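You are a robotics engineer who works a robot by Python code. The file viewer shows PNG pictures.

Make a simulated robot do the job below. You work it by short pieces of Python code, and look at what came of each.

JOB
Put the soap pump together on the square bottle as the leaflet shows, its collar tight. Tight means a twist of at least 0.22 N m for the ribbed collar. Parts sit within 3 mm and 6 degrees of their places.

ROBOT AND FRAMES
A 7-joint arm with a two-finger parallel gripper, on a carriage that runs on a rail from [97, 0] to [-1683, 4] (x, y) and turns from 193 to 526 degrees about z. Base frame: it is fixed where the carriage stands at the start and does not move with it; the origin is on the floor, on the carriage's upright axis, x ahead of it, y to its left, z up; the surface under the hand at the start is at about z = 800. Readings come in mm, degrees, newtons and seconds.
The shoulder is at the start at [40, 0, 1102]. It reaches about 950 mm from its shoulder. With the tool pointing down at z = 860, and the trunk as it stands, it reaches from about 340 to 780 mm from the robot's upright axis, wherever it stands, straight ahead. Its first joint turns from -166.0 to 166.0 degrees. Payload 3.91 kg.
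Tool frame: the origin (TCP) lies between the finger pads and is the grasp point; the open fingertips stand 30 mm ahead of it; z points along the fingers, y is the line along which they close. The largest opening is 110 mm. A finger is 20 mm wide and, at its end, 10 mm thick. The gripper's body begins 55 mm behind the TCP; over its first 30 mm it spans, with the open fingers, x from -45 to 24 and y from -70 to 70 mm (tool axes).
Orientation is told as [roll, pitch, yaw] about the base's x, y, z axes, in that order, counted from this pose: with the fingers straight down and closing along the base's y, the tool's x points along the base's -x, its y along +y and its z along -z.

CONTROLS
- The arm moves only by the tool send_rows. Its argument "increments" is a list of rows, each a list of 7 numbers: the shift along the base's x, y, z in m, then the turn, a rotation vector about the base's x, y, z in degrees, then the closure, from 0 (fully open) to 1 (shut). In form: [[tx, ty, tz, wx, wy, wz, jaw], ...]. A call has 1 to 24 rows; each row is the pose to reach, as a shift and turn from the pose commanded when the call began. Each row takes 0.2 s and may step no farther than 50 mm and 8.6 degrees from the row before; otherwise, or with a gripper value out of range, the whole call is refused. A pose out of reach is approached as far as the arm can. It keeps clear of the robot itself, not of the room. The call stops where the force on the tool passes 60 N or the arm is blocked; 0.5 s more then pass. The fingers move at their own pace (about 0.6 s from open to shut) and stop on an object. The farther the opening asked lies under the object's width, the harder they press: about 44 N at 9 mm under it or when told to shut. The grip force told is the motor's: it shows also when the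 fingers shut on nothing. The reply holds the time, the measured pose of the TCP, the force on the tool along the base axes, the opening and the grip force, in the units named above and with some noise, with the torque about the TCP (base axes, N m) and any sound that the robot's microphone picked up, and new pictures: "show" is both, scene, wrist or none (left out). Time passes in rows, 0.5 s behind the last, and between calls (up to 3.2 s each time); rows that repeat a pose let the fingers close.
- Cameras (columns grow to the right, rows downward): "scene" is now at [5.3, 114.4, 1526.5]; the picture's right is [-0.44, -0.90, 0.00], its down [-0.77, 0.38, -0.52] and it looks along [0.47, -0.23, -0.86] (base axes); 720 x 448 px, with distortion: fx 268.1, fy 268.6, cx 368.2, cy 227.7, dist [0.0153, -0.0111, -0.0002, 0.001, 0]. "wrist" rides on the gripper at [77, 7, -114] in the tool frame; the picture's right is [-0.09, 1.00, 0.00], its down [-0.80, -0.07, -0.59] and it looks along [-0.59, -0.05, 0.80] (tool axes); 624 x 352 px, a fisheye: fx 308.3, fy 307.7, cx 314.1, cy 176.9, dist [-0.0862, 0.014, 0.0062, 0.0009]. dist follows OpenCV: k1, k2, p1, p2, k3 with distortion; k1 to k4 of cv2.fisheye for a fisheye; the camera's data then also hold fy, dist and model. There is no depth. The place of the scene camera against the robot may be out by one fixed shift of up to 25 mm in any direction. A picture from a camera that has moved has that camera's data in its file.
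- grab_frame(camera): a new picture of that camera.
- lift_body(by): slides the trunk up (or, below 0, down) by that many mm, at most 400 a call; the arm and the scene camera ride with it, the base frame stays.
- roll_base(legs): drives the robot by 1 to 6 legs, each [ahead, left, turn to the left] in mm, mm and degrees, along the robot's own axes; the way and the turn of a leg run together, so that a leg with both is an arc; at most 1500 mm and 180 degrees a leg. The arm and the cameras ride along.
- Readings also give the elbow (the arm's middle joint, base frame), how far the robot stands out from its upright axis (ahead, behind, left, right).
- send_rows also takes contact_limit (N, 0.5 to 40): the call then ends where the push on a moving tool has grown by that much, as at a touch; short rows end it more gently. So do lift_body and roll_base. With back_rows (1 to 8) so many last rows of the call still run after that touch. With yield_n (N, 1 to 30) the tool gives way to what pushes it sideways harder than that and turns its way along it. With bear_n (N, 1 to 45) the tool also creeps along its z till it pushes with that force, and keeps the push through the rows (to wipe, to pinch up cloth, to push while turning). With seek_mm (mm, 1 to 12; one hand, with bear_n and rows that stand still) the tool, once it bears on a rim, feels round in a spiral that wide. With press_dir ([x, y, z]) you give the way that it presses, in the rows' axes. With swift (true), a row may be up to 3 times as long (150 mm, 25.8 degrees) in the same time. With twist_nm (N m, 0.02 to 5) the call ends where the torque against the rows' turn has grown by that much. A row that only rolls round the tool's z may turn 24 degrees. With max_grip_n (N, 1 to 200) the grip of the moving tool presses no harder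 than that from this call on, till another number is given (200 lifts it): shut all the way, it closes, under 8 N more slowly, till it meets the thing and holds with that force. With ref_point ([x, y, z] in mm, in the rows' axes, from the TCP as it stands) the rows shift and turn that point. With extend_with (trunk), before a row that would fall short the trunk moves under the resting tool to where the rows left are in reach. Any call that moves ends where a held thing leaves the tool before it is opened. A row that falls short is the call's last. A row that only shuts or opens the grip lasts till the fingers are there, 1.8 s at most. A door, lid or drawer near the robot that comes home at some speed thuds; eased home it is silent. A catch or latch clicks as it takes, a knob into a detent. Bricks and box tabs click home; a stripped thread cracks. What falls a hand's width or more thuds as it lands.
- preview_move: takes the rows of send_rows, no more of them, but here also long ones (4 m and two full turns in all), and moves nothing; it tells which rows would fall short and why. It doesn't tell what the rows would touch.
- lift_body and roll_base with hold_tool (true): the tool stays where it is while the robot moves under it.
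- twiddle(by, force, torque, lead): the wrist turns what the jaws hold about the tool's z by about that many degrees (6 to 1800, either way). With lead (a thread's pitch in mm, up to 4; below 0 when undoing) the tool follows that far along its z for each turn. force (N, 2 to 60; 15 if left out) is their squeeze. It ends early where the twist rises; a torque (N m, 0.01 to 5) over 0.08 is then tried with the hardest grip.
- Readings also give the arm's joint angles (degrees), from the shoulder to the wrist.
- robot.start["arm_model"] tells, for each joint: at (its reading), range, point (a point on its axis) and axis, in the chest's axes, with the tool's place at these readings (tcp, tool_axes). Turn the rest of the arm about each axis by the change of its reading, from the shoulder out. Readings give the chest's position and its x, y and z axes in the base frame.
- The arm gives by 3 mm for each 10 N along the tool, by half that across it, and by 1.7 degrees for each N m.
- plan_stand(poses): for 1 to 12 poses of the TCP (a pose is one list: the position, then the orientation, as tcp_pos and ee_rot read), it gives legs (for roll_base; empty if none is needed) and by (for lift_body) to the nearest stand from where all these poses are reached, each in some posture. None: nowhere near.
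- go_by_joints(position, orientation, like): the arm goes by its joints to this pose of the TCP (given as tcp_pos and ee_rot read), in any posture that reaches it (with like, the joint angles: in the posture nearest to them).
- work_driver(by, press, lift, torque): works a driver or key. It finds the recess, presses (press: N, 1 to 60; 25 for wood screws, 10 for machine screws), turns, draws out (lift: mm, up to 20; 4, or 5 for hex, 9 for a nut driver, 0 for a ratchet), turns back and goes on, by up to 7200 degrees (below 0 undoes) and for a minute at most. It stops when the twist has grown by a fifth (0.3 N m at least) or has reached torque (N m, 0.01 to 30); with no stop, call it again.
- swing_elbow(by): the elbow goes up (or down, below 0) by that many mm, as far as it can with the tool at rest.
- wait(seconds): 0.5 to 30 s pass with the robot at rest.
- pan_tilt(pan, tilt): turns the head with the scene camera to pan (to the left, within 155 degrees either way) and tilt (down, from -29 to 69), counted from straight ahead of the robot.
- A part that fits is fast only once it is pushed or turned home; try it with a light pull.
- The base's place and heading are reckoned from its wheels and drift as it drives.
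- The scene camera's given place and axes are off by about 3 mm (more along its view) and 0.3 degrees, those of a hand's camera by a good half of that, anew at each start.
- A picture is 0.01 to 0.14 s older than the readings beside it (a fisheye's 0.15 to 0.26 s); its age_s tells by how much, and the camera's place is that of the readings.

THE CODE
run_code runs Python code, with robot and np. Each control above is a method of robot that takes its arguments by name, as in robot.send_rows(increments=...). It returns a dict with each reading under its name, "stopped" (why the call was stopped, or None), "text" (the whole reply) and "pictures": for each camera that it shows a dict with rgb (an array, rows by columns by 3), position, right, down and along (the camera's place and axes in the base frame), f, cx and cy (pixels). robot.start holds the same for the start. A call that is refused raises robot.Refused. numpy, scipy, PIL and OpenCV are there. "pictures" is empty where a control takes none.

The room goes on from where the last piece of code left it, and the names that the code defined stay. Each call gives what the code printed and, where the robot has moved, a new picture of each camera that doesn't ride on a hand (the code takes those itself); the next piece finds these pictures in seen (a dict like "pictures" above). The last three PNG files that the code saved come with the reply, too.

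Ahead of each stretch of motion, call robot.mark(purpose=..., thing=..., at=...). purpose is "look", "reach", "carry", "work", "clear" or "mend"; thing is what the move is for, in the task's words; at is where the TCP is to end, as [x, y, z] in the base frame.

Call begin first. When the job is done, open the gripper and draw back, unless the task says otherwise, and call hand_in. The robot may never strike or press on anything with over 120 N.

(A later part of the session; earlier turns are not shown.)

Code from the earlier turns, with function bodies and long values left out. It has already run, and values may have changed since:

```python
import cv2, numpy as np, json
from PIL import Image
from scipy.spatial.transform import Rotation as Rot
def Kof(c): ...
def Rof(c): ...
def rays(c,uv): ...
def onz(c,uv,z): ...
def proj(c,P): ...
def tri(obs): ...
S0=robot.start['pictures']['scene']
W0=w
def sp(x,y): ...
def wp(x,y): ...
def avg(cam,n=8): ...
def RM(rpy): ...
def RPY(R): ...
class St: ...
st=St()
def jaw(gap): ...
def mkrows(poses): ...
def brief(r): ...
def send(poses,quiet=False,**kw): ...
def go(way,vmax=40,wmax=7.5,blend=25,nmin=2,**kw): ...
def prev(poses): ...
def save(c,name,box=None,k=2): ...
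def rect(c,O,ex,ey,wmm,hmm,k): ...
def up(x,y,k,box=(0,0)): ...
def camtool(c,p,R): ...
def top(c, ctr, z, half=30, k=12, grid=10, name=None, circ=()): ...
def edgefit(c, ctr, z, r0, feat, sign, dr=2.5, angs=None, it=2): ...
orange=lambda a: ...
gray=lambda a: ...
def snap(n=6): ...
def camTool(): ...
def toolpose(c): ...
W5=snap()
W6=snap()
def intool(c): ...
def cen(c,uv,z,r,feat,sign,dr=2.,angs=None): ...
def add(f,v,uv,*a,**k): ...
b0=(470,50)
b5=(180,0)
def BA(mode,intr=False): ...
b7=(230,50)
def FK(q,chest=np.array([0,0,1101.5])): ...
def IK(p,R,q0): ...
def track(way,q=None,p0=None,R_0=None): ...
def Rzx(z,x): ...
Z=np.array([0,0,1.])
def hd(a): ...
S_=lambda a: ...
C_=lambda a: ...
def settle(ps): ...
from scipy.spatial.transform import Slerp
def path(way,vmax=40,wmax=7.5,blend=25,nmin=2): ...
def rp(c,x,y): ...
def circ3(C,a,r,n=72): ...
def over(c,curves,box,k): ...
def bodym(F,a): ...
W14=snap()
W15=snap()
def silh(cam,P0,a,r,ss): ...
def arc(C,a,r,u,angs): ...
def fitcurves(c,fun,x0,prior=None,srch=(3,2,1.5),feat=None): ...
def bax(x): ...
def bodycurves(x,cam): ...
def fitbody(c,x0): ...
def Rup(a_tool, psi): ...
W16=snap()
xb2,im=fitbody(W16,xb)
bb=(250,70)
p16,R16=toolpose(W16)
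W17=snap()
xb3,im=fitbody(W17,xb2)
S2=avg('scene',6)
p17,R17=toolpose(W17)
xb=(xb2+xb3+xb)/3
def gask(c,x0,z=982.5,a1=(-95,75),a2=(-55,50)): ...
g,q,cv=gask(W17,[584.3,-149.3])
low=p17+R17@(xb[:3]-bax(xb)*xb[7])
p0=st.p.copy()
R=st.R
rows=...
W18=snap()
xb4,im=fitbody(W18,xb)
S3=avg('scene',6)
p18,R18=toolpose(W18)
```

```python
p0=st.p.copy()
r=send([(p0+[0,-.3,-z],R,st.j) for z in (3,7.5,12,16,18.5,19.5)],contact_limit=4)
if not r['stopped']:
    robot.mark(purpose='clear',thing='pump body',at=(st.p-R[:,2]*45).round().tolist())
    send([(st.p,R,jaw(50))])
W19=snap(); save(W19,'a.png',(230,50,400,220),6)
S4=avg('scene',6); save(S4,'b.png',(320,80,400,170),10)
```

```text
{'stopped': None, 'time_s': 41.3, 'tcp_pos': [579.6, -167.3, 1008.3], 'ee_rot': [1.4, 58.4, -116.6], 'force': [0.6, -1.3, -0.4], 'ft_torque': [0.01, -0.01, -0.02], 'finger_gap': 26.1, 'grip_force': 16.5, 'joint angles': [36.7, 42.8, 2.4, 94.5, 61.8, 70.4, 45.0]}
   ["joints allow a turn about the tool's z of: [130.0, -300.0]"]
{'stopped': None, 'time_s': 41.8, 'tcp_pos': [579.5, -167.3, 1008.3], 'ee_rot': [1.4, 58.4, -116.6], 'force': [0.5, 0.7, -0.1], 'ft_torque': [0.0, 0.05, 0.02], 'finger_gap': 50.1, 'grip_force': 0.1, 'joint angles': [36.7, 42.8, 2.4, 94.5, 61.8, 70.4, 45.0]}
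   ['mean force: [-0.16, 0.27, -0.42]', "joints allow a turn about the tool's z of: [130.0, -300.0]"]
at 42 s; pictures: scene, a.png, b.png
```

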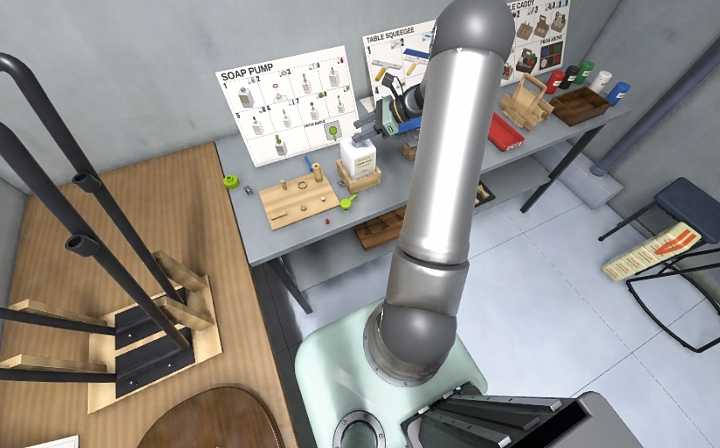

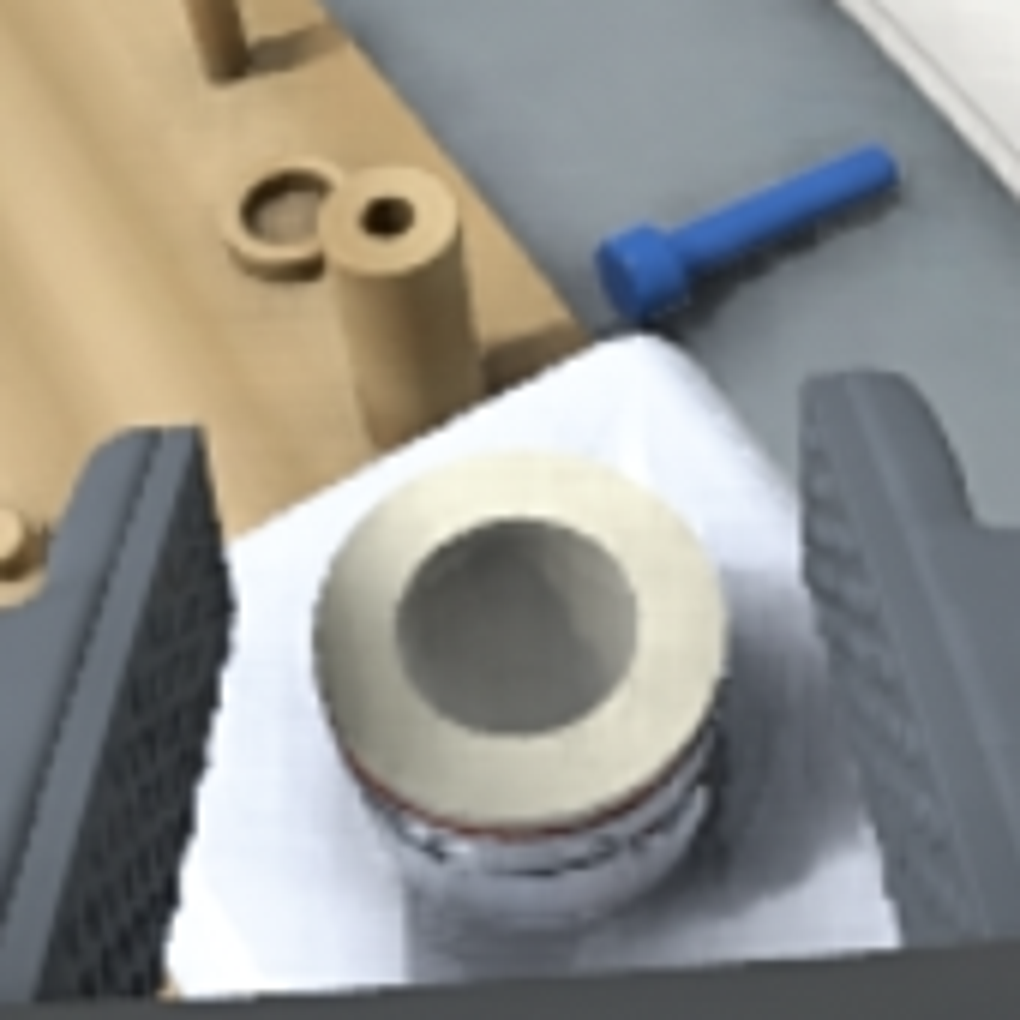

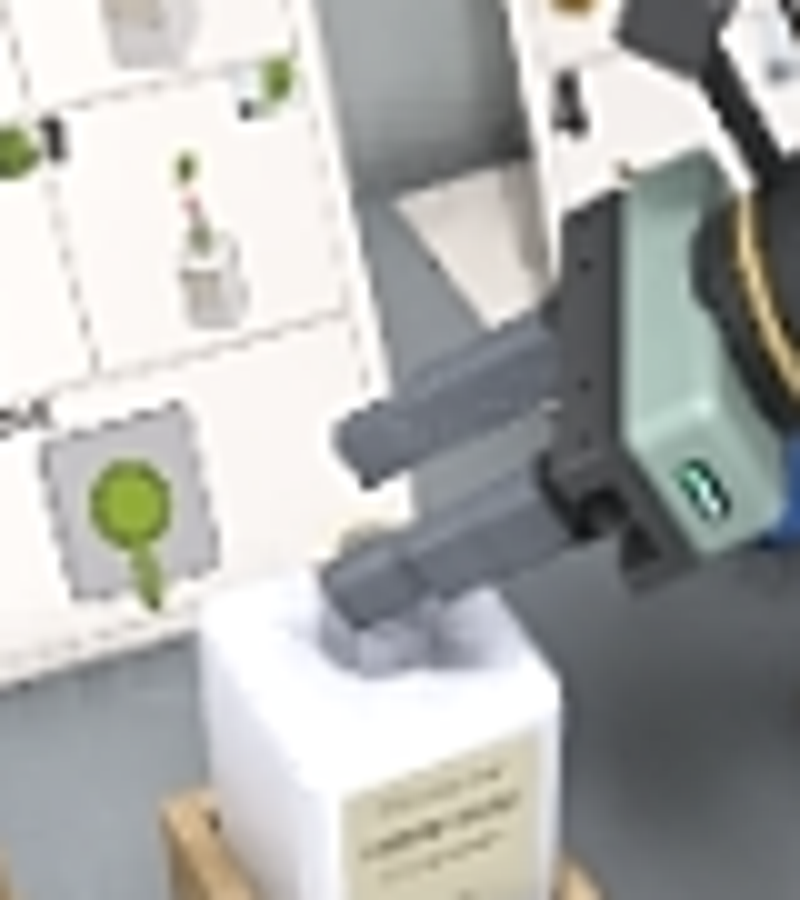

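```python
def flange(c,x0,free=True):
    f=lambda x:[circ3(np.array(x[:3]),Z,11.1,40),circ3(np.array(x[:3]),Z,18.9,60)]
    return fitcurves(c,f,x0,prior=[9,9,9 if free else .001])
print(flange(W19,[586,-152,985.5]),flange(W19,[586,-152,985.5],False), toolpose(W19)[0])
SH=[]
for k,P in {'ring':[707.5,148.3,802.5],'post':[630,-21,877]}.items():
    a={'ring':(331,757),'post':(581,680)}[k]; print(k,onz(S0,sp(*a),P[2])-P)
print(onz(S0,sp(637,958),808),onz(W0,up(497,133,8,b0),808))
R=RM([0,0,0])
robot.mark(purpose='reach',thing='valve',at=[462,18,848])
sl=Slerp([0,1],Rot.from_matrix([st.R,R]))
way=[(st.p+[-8,-12,40],sl(.04).as_matrix(),None),((490,-60,1035),sl(.6).as_matrix(),None),((462,18,900),R,jaw(32))]
ps=path(way,wmax=8)
print(len(ps)); 
for p,Rr,j in ps: print((p+Rr@[0,0,30]).round(),(p+Rr@[-45,-70,-55]).round(),(p+Rr@[-45,70,-55]).round(),(p+Rr@[77,7,-114]).round())
prev(ps)
```

```text
(array([ 586.0108293 , -151.62732314,  984.6802606 ]), 0.2, 98, 100) (array([ 585.82337899, -152.01577156,  985.49999878]), 0.3, 99, 100) [ 578.755788   -166.84341843 1008.40637156]
ring [23.28944751 13.47493017  0.        ]
post [19.27114459 12.85368315  0.        ]
[475.98210973  30.33795037 808.        ] [454.71021694  17.13093928 808.        ]
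19
[ 588. -149. 1008.] [ 482. -204. 1013.] [ 608. -265. 1016.] [ 555. -224. 1149.]
[ 580. -151. 1028.] [ 478. -213. 1033.] [ 607. -266. 1041.] [ 549. -223. 1172.]
[ 569. -141. 1030.] [ 475. -213. 1035.] [ 609. -251. 1051.] [ 540. -207. 1176.]
[ 558. -128. 1027.] [ 473. -210. 1034.] [ 609. -231. 1057.] [ 531. -188. 1177.]
[ 548. -116. 1024.] [ 472. -207. 1034.] [ 608. -210. 1063.] [ 521. -169. 1176.]
[ 537. -103. 1021.] [ 471. -202. 1034.] [ 606. -188. 1068.] [ 510. -150. 1176.]
[ 527.  -91. 1019.] [ 472. -196. 1036.] [ 603. -164. 1073.] [ 499. -131. 1175.]
[ 516.  -80. 1016.] [ 473. -188. 1038.] [ 598. -140. 1078.] [ 486. -112. 1173.]
[ 506.  -68. 1013.] [ 474. -179. 1041.] [ 592. -115. 1082.] [ 474.  -94. 1171.]
[ 497.  -57. 1011.] [ 476. -169. 1044.] [ 584.  -89. 1085.] [ 461.  -77. 1169.]
[ 488.  -46. 1004.] [ 479. -157. 1044.] [ 575.  -63. 1083.] [ 448.  -60. 1162.]
[483. -36. 985.] [ 484. -145. 1032.] [ 568.  -38. 1068.] [ 438.  -44. 1142.]
[478. -26. 964.] [ 490. -131. 1018.] [ 560.  -13. 1050.] [ 428.  -30. 1119.]
[474. -16. 942.] [ 496. -115. 1004.] [ 550.   11. 1030.] [ 418.  -16. 1096.]
[470.  -6. 921.] [500. -99. 990.] [ 539.   35. 1009.] [ 408.   -3. 1072.]
[467.   4. 900.] [504. -80. 975.] [526.  57. 988.] [ 399.    9. 1048.]
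[464.  12. 882.] [506. -64. 963.] [515.  76. 968.] [ 390.   19. 1028.]
[462.  17. 872.] [507. -54. 957.] [509.  86. 958.] [ 386.   24. 1017.]
[462.  18. 870.] [507. -52. 955.] [507.  88. 955.] [ 385.   25. 1014.]
every row is in reach
at 42 s; pictures: scene
```

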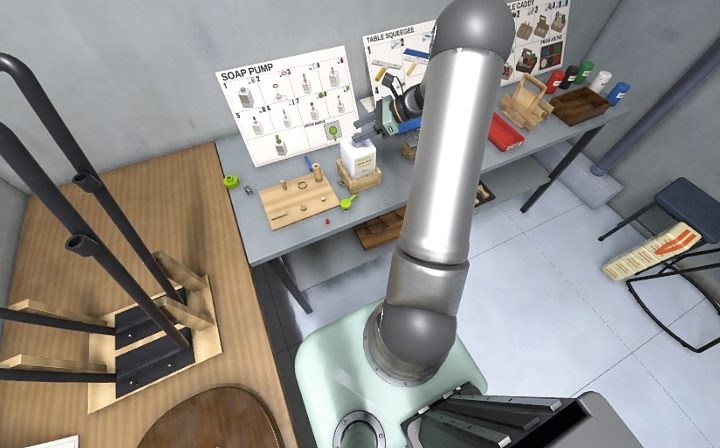

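```python
robot.mark(purpose='reach',thing='valve',at=[455,17,845])
way=[(st.p+[-8,-12,40],sl(.04).as_matrix(),None),((485,-55,1035),sl(.6).as_matrix(),None),((455,17,885),R,jaw(32))]
go(way,wmax=8)
W20=snap(); save(W20,'a.png',(130,0,480,230),4)
```

```text
{'stopped': None, 'time_s': 46.1, 'tcp_pos': [454.3, 17.7, 884.5], 'ee_rot': [0.0, -0.4, -0.1], 'force': [-0.5, -0.7, 0.2], 'ft_torque': [0.03, 0.0, 0.0], 'finger_gap': 32.0, 'grip_force': 0.0, 'joint angles': [-0.3, 32.2, 2.4, 124.1, -2.9, 23.4, 5.1]}
   ["joints allow a turn about the tool's z of: [230.0, -230.0]"]
at 46 s; pictures: scene, a.png
```

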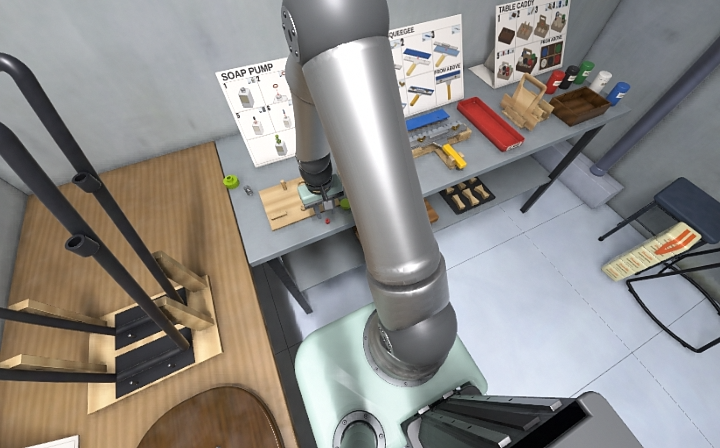

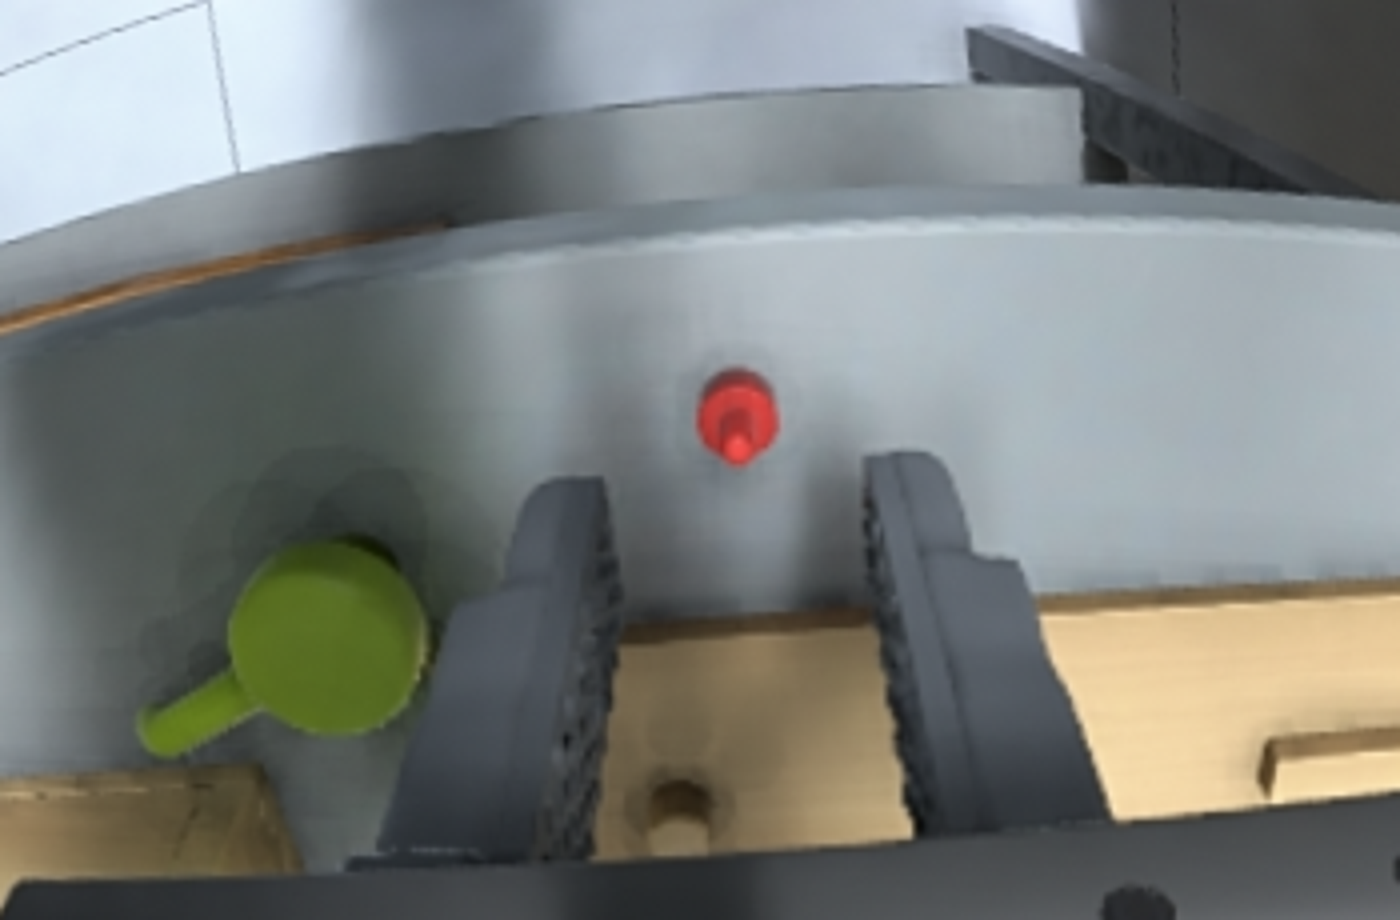

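```python
b20=(130,0)
save(W20,'a.png',(295,80,335,125),24)
print('stem top',tri([(W20,up(738,448,4,b20)),(W0,up(528,156,8,b0))]))
print('body top',tri([(W20,up(738,420,4,b20)),(W0,up(505,140,8,b0))]))
print('head top',tri([(W20,up(329,638,4,b20)),(W0,up(300,243,8,b0))]))
red=lambda a:a[...,0]-a[...,1]
for z in (810,814,818): print(z,onz(W20,[up(698,420,4,b20),up(779,418,4,b20)],z).round(1))
for z in (820,824,828): print(z,onz(W20,[up(722,448,4,b20),up(755,447,4,b20)],z).round(1))
print(onz(W20,up(738,367,4,b20),802),toolpose(W20)[0])
```

```text
stem top (array([455.5,  16.1, 823. ]), [0.0, 0.0])
body top (array([455. ,  16.1, 812.8]), [0.0, 0.0])
head top (array([483.1, -58.8, 825.5]), [0.8, 0.8])
810 [[455.6   9.4 810. ]
 [456.5  22.9 810. ]]
814 [[453.9   9.7 814. ]
 [454.7  22.9 814. ]]
818 [[452.2  10.  818. ]
 [453.   22.9 818. ]]
820 [[456.6  13.4 820. ]
 [456.9  18.7 820. ]]
824 [[454.8  13.6 824. ]
 [455.1  18.8 824. ]]
828 [[453.   13.9 828. ]
 [453.3  18.9 828. ]]
[449.65867215  16.65013034 802.        ] [453.69230569  17.00070687 884.25459765]
at 46 s; pictures: a.png
```

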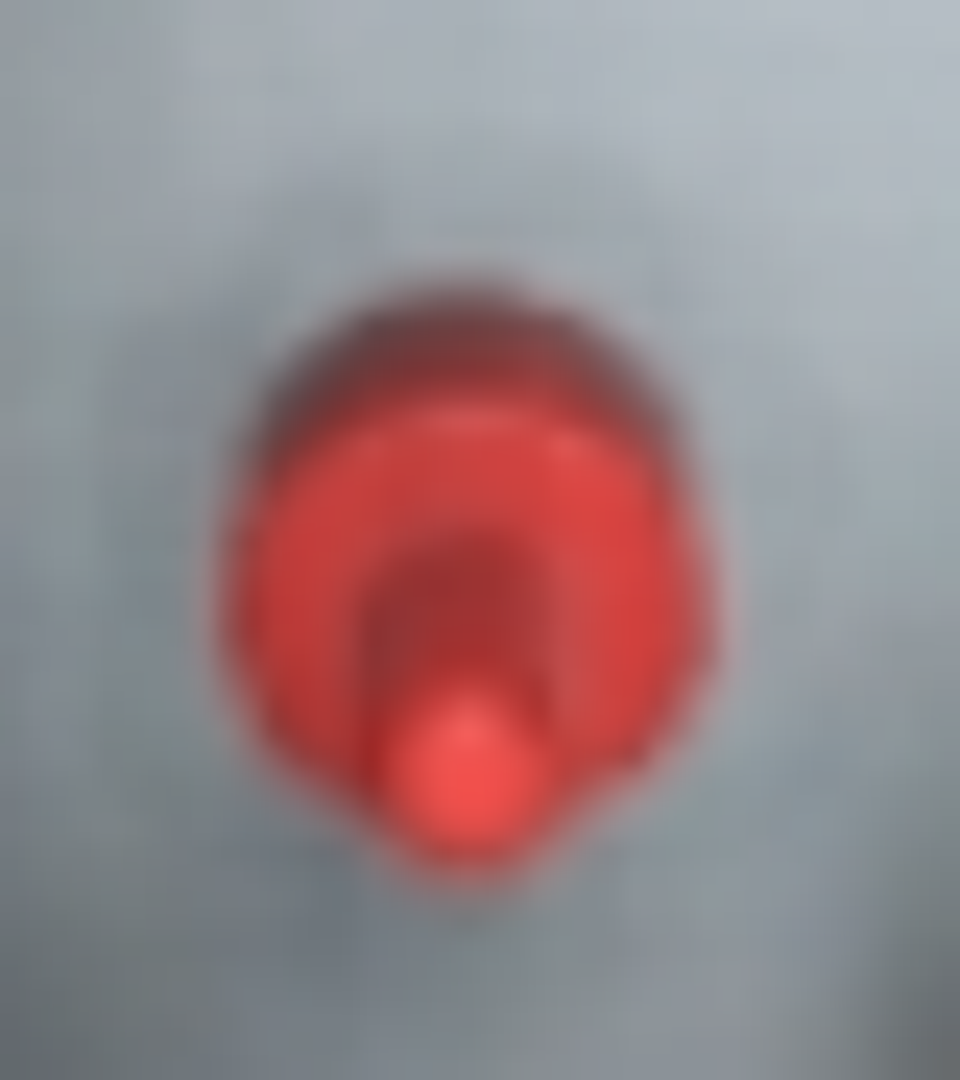

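```python
go([((456.2,16.3,836.8),R,jaw(24))],vmax=22)
W21=snap(); save(W21,'a.png',(250,70,380,190),8)
ct=intool(W21)
def valve(c,x0,ztop):
    f=lambda x:[arc(np.array([x[0],x[1],ztop]),Z,x[2],[1,0,0],list(range(-120,121,8)))]
    return fitcurves(c,f,x0,feat=red)
print(toolpose(W21)[0])
Image.fromarray(top(ct,(0,0),23.8,15,25,grid=5)).save('b.png')
```

```text
{'stopped': None, 'time_s': 47.5, 'tcp_pos': [455.6, 17.8, 836.5], 'ee_rot': [0.0, -0.4, -0.1], 'force': [0.0, -0.8, 0.8], 'ft_torque': [0.0, -0.05, -0.02], 'finger_gap': 23.9, 'grip_force': 0.1, 'joint angles': [-0.8, 39.1, 1.8, 123.1, -3.3, 17.6, 5.3]}
   ["joints allow a turn about the tool's z of: [230.0, -230.0]"]
[455.14176919  17.61921537 837.00551117]
at 47 s; pictures: scene, a.png, b.png
```

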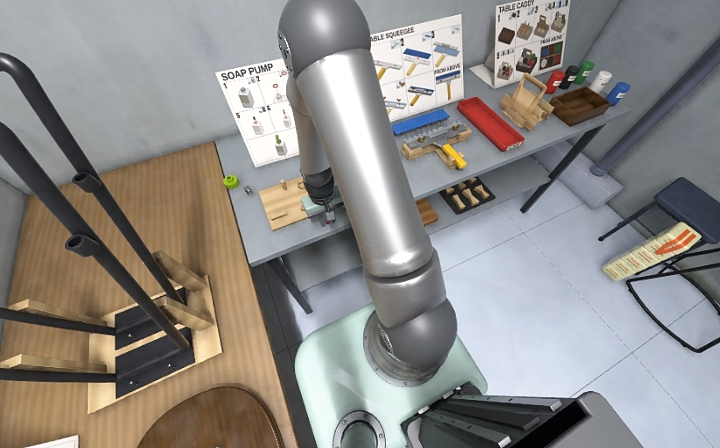

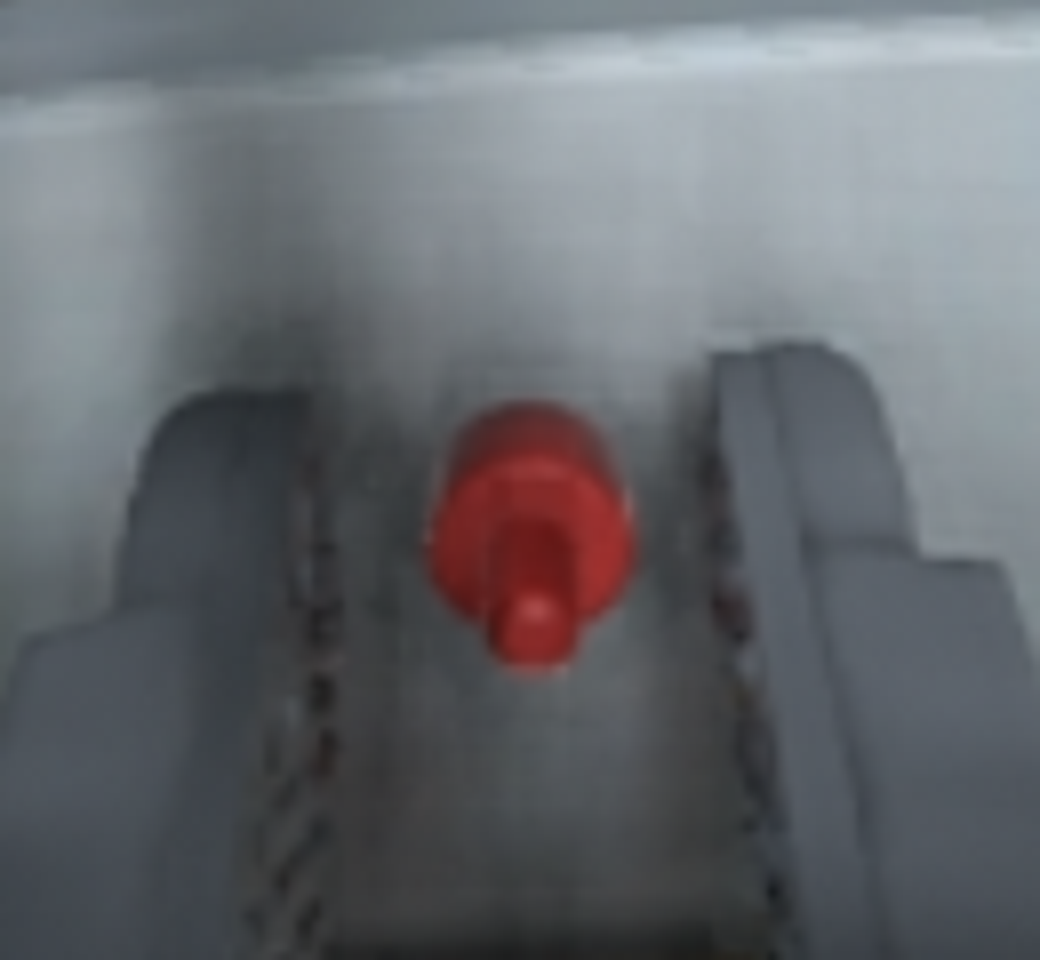

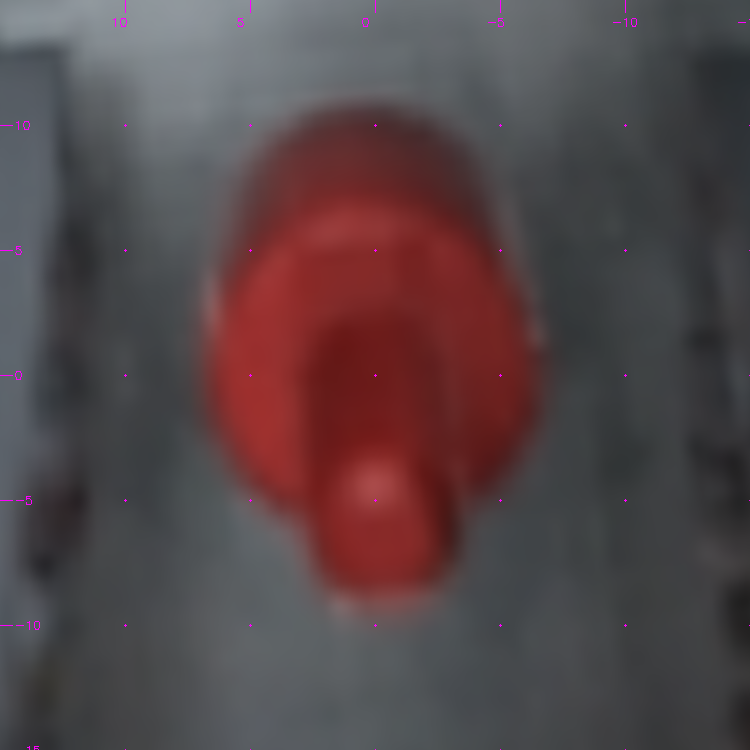

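```python
r=send([(st.p,R,jaw(4))],max_grip_n=4)
W22=snap(); a=top(intool(W22),(0,0),23.8,15,20,grid=5)
if 10<r['finger_gap']<15:
    robot.mark(purpose='carry',thing='valve',at=[585.5,-151.5,1018])
    go([((460,12,900),R,None),((530,-70,1045),R,None),((585,-151.5,1042),R,None)],vmax=36)
    W23=snap(); b=top(intool(W23),(0,0),23.8,15,20,grid=5)
    Image.fromarray(np.hstack([a,b])).save('b.png'); save(W23,'a.png',(230,50,400,200),7)
    print(toolpose(W23)[0])
else: Image.fromarray(a).save('b.png')
```

```text
{'stopped': None, 'time_s': 48.6, 'tcp_pos': [455.7, 17.8, 836.4], 'ee_rot': [0.0, -0.4, -0.1], 'force': [-0.4, 0.0, -0.3], 'ft_torque': [0.02, -0.01, 0.0], 'finger_gap': 12.4, 'grip_force': 6.1, 'joint angles': [-0.8, 39.2, 1.8, 123.0, -3.3, 17.5, 5.3]}
   ['mean force: [-0.35, 0.07, -0.28]', "joints allow a turn about the tool's z of: [230.0, -230.0]"]
{'stopped': None, 'time_s': 51.5, 'tcp_pos': [585.1, -150.1, 1041.8], 'ee_rot': [0.1, -0.4, -0.1], 'force': [0.4, 0.0, -0.2], 'ft_torque': [0.0, -0.02, 0.03], 'finger_gap': 12.4, 'grip_force': 6.2, 'joint angles': [18.0, 32.8, 3.4, 88.2, -1.9, 58.8, -14.1]}
   ["joints allow a turn about the tool's z of: [230.0, -200.0]"]
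[ 585.90387796 -151.11186846 1042.07362293]
at 51 s; pictures: scene, b.png, a.png
```

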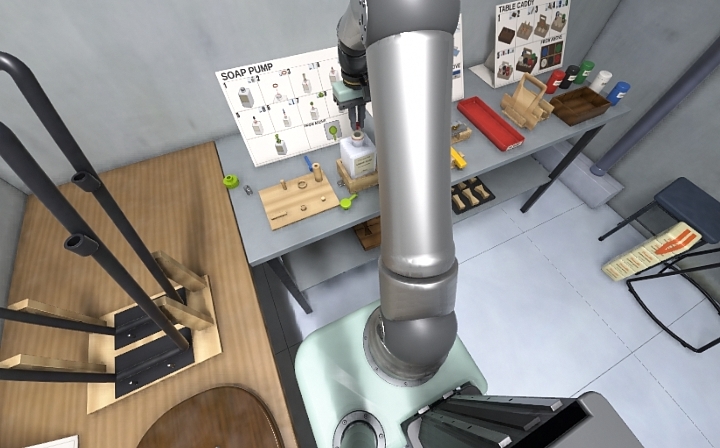

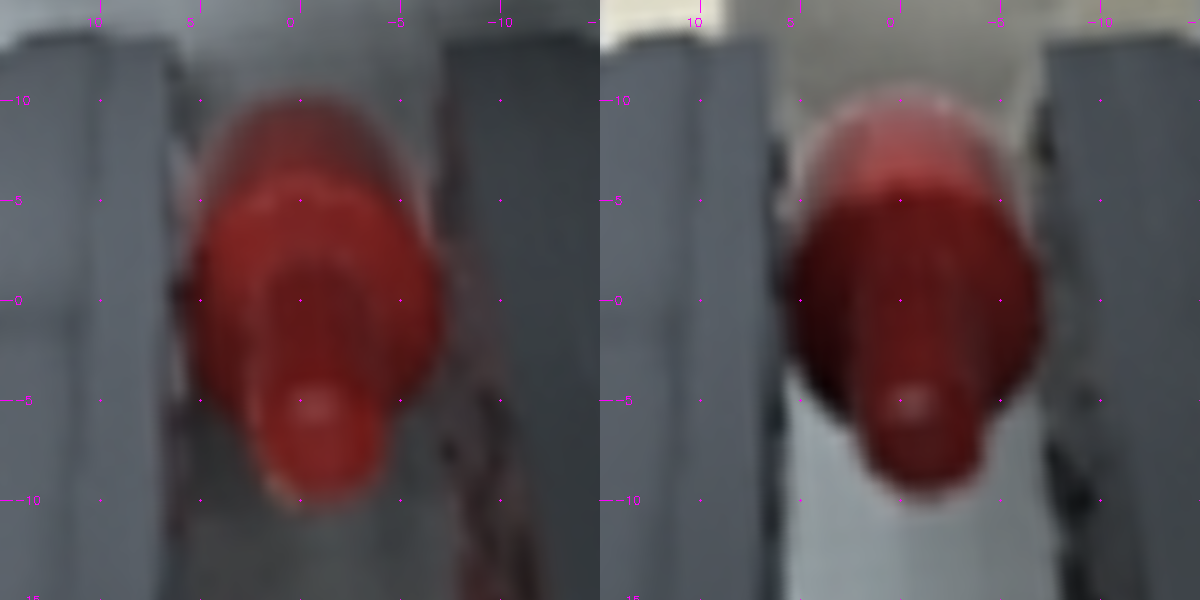

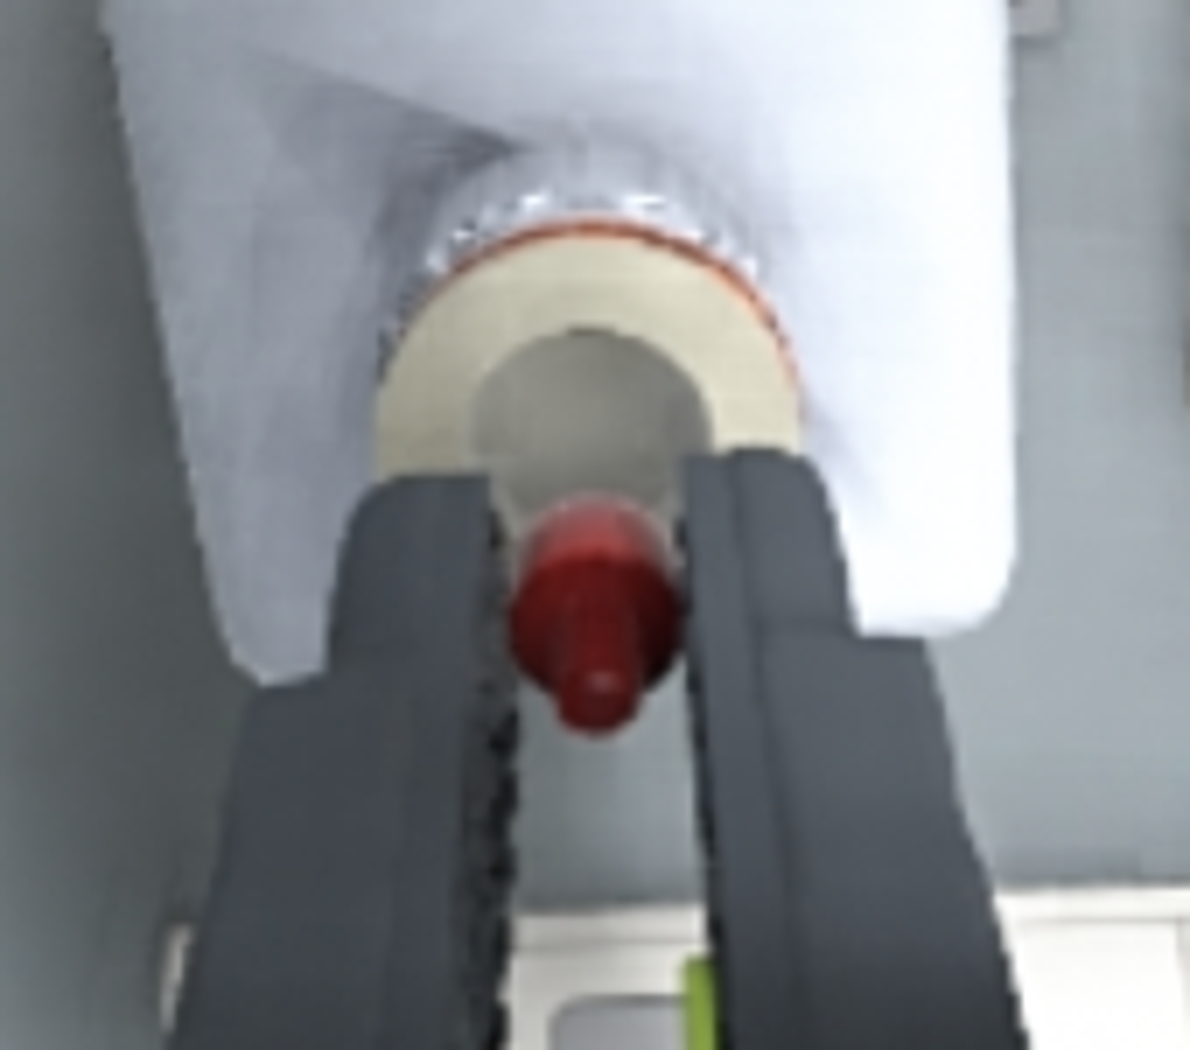

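```python
def flange2(c,x0,a=85,u=[-1,0,0],z=985.3):
    f=lambda x:[arc(np.array([x[0],x[1],z]),Z,x[2],u,range(-a,a+1,5))]
    return fitcurves(c,f,list(x0)+[11.1],prior=[9,9,.1])
q=flange2(W23,[586,-152]);print(q)
p,Rt=toolpose(W23); v=p+Rt@np.array([-.3,-.8,23.8]);print(v)
dxy=q[0][:2]-v[:2];print(dxy)
go([((st.p[0]+dxy[0],st.p[1]+dxy[1],1017.3),R,None)],vmax=10,contact_limit=3)
W24=snap(); save(W24,'a.png',(230,50,400,200),7)
p,Rt=toolpose(W24); print(p+Rt@np.array([-.3,-.8,23.8]),flange2(W24,q[0][:2],35))
```

```text
(array([ 586.56636886, -152.23149057,   11.0080908 ]), 0.21, 35, 35)
[ 586.31809033 -151.87540053 1018.27413876]
[ 0.24827853 -0.35609003]
{'stopped': None, 'time_s': 53.0, 'tcp_pos': [585.5, -152.9, 1018.7], 'ee_rot': [0.0, -0.4, -0.1], 'force': [0.2, 0.6, -0.5], 'ft_torque': [0.02, 0.01, 0.04], 'finger_gap': 12.4, 'grip_force': 6.0, 'joint angles': [17.9, 34.4, 3.3, 89.7, -2.0, 55.7, -14.1]}
   ["joints allow a turn about the tool's z of: [230.0, -200.0]"]
[ 586.73437957 -151.42411813  993.57400059] (array([ 586.86539388, -151.52503026,   11.10007092]), 0.1, 15, 15)
at 53 s; pictures: scene, a.png
```

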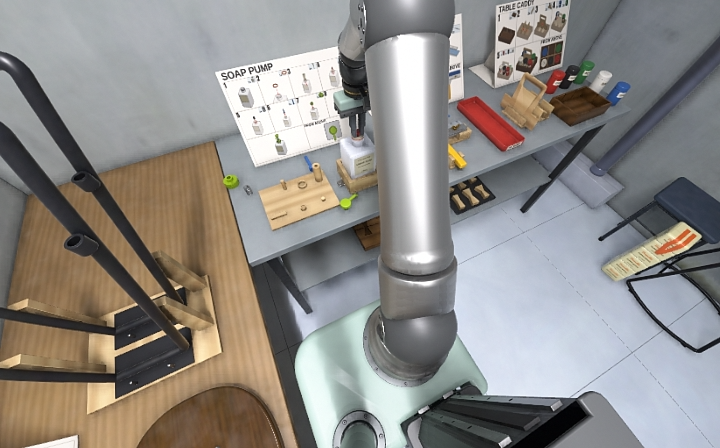

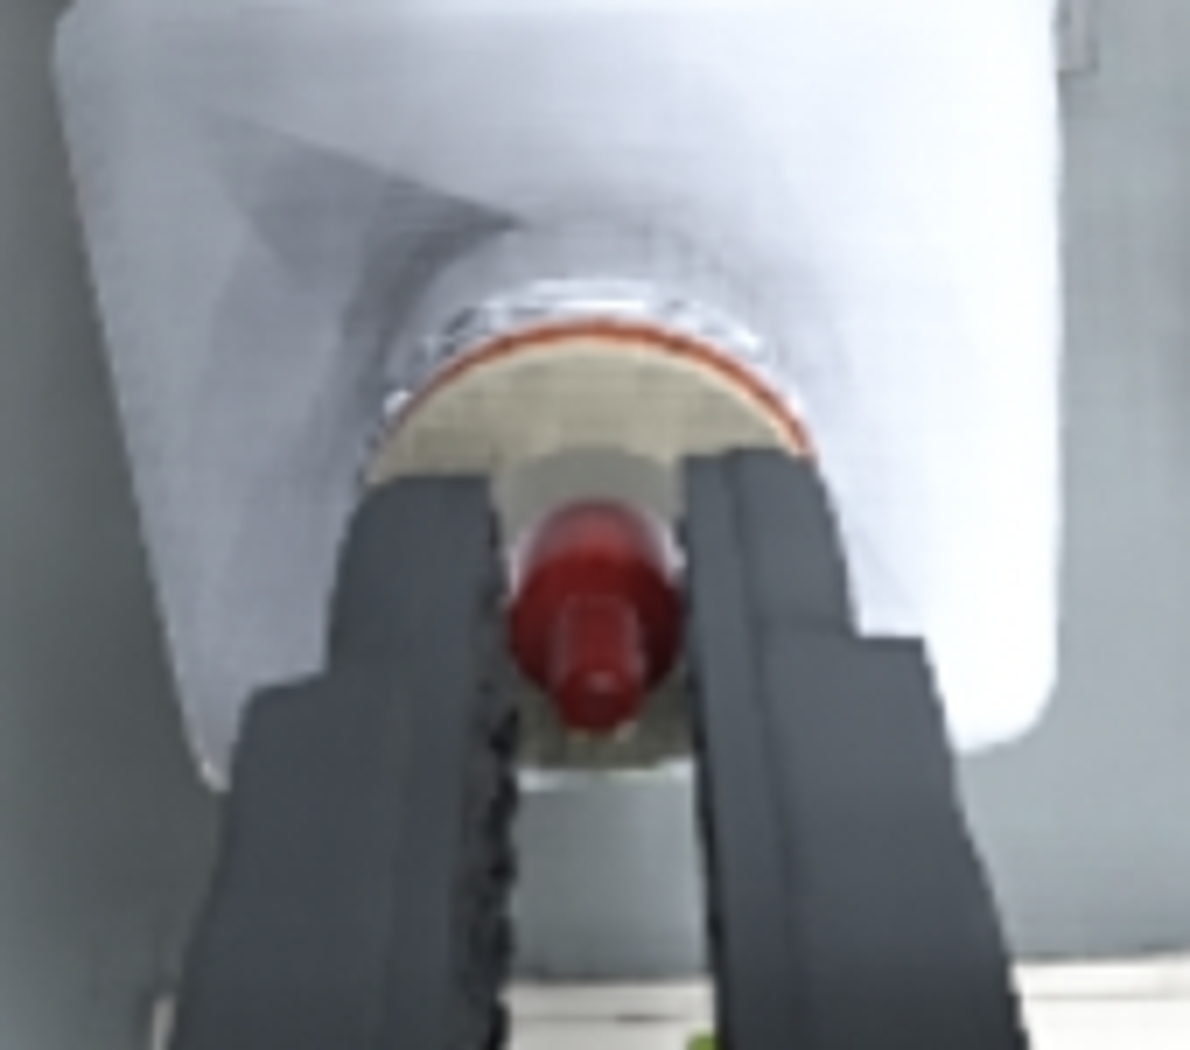

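```python
robot.mark(purpose='clear',thing='valve',at=[648,-158,1035])
send([(st.p,R,jaw(17))])
go([((595,-153,1033),R,jaw(24)),((648,-158,1035),R,jaw(36))],vmax=25,blend=12)
W25=snap(12); save(W25,'a.png',(250,0,350,70),12)
Image.fromarray(top(W25,(586,-152),930,20,20,grid=5)).save('b.png')
```

```text
{'stopped': None, 'time_s': 53.3, 'tcp_pos': [585.5, -152.9, 1018.6], 'ee_rot': [0.0, -0.4, -0.1], 'force': [0.6, -0.2, 0.2], 'ft_torque': [-0.04, -0.02, -0.01], 'finger_gap': 17.3, 'grip_force': 0.1, 'joint angles': [17.9, 34.4, 3.3, 89.7, -2.0, 55.7, -14.1]}
   ['mean force: [-0.07, 0.07, -0.52]', "joints allow a turn about the tool's z of: [230.0, -200.0]"]
{'stopped': None, 'time_s': 54.8, 'tcp_pos': [648.2, -158.9, 1035.4], 'ee_rot': [0.2, -0.1, -0.1], 'force': [0.2, -0.6, 0.1], 'ft_torque': [-0.02, -0.02, -0.02], 'finger_gap': 36.3, 'grip_force': 0.0, 'joint angles': [16.5, 42.5, 3.2, 72.1, -2.2, 65.4, -13.3]}
   ["joints allow a turn about the tool's z of: [210.0, -180.0]"]
at 55 s; pictures: scene, a.png, b.png
```

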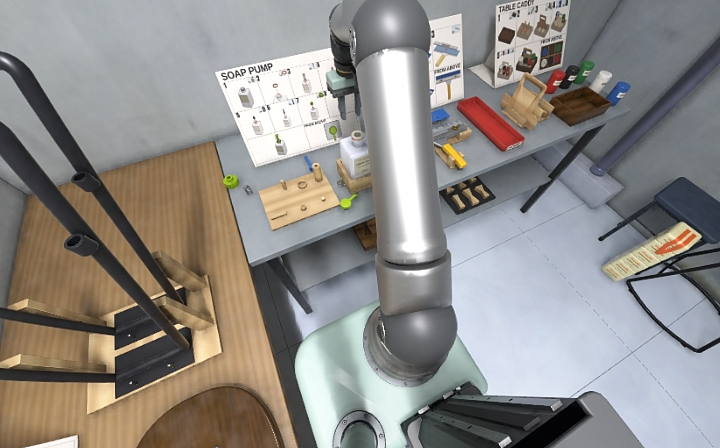

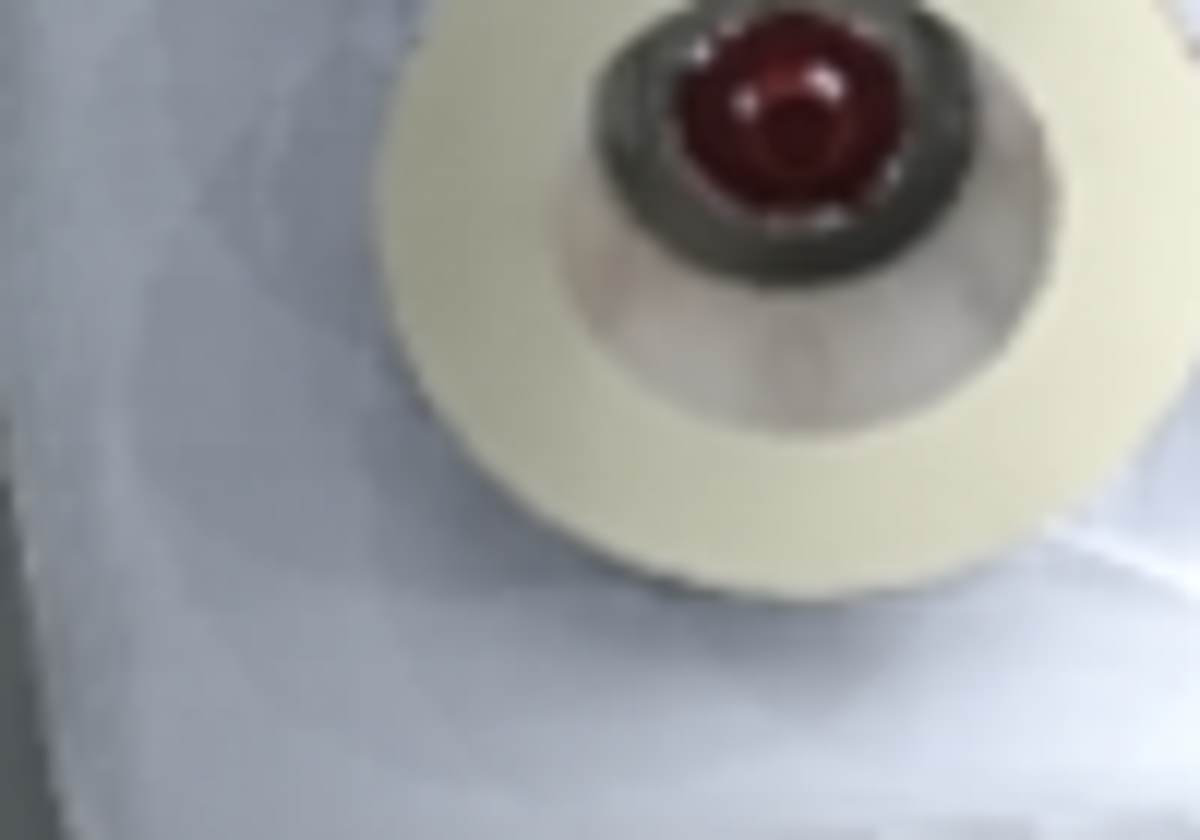

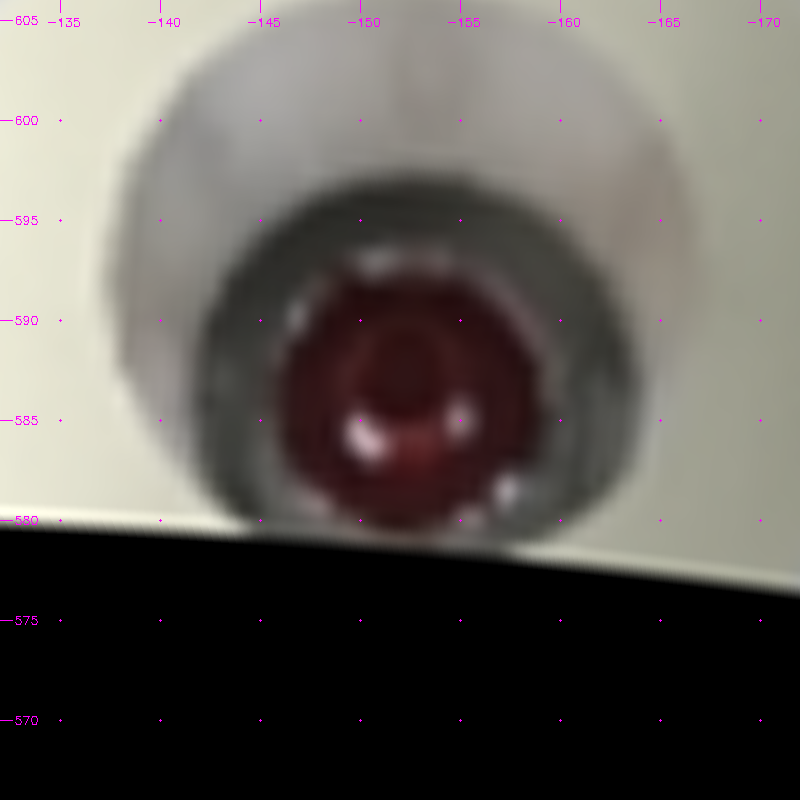

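```python
sp_=tri([(W5,up(1151,408,4.5,b5)),(W6,up(1236,480,4.5,b5)),(W14,up(1097,203,4.5,b5)),(W15,up(1083,175,4.5,b5))]);print(sp_)
print(onz(W6,[up(1150,480,4.5,b5),up(1322,475,4.5,b5)],sp_[0][2]))
P=sp_[0]
robot.mark(purpose='reach',thing='spring',at=[P[0],P[1],P[2]+20])
go([((668,60,1000),R,None),((P[0],P[1],925),R,None),((P[0],P[1],P[2]+45),R,jaw(34))],vmax=40)
W26=snap(); save(W26,'a.png',(230,50,400,200),7); print(toolpose(W26)[0])
```

```text
(array([681.7, 211.5, 832.3]), [0.3, 1.1, 0.7, 1.7])
[[680.49517058 201.83510803 832.3       ]
 [679.89404645 221.24478614 832.3       ]]
{'stopped': None, 'time_s': 58.2, 'tcp_pos': [682.2, 211.7, 876.4], 'ee_rot': [0.5, -0.1, -0.1], 'force': [-0.1, -0.2, 0.3], 'ft_torque': [0.02, -0.02, 0.02], 'finger_gap': 34.0, 'grip_force': 0.1, 'joint angles': [-16.5, 62.1, 3.5, 60.8, -3.3, 57.0, 19.9]}
   ["joints allow a turn about the tool's z of: [170.0, -210.0]"]
[682.09872968 213.32205739 877.25260451]
at 58 s; pictures: scene, a.png
```

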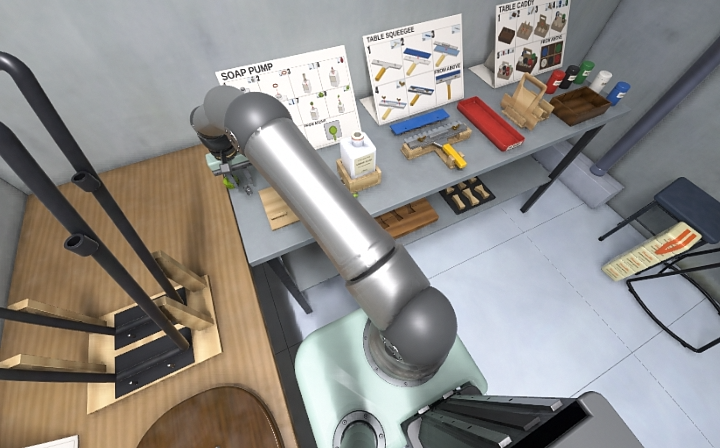

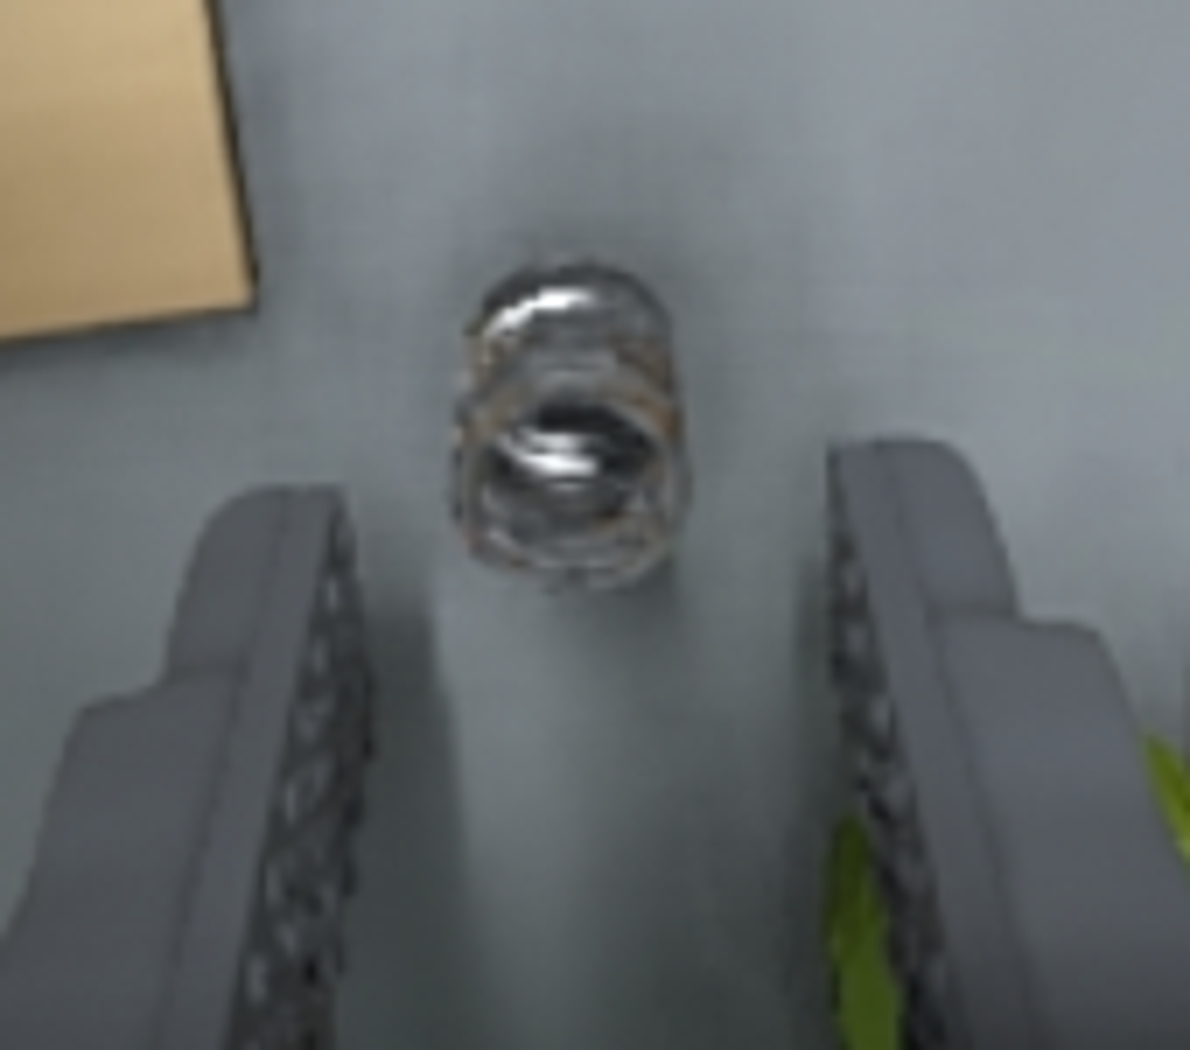

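```python
e=onz(W26,[up(451,492,7,b7),up(692,484,7,b7)],832); b_=onz(W26,up(572,262,7,b7),801)
p,Rt=toolpose(W26); print(e,b_,p)
c_=e.mean(0); tip=p+Rt@np.array([0,-.6,30]); dxy=c_[:2]-tip[:2]; print(dxy)
go([((st.p[0]+dxy[0],st.p[1]+dxy[1],851),R,jaw(30))],vmax=14)
W27=snap(); a=top(intool(W27),(0,0),19,18,16,grid=5)
Image.fromarray(a).save('a.png')
```

```text
[[680.61730584 201.32045099 832.        ]
 [681.71484146 221.15434127 832.        ]] [672.23968942 212.02523984 801.        ] [682.09872968 213.32205739 877.25260451]
[-0.98987168 -1.62048467]
{'stopped': None, 'time_s': 59.4, 'tcp_pos': [680.7, 212.2, 851.1], 'ee_rot': [0.5, 0.0, -0.1], 'force': [-0.7, 0.6, 0.3], 'ft_torque': [-0.03, 0.02, 0.0], 'finger_gap': 30.1, 'grip_force': 0.1, 'joint angles': [-16.4, 64.1, 3.4, 61.3, -3.4, 54.6, 19.9]}
   ["joints allow a turn about the tool's z of: [180.0, -210.0]"]
at 59 s; pictures: scene, a.png
```

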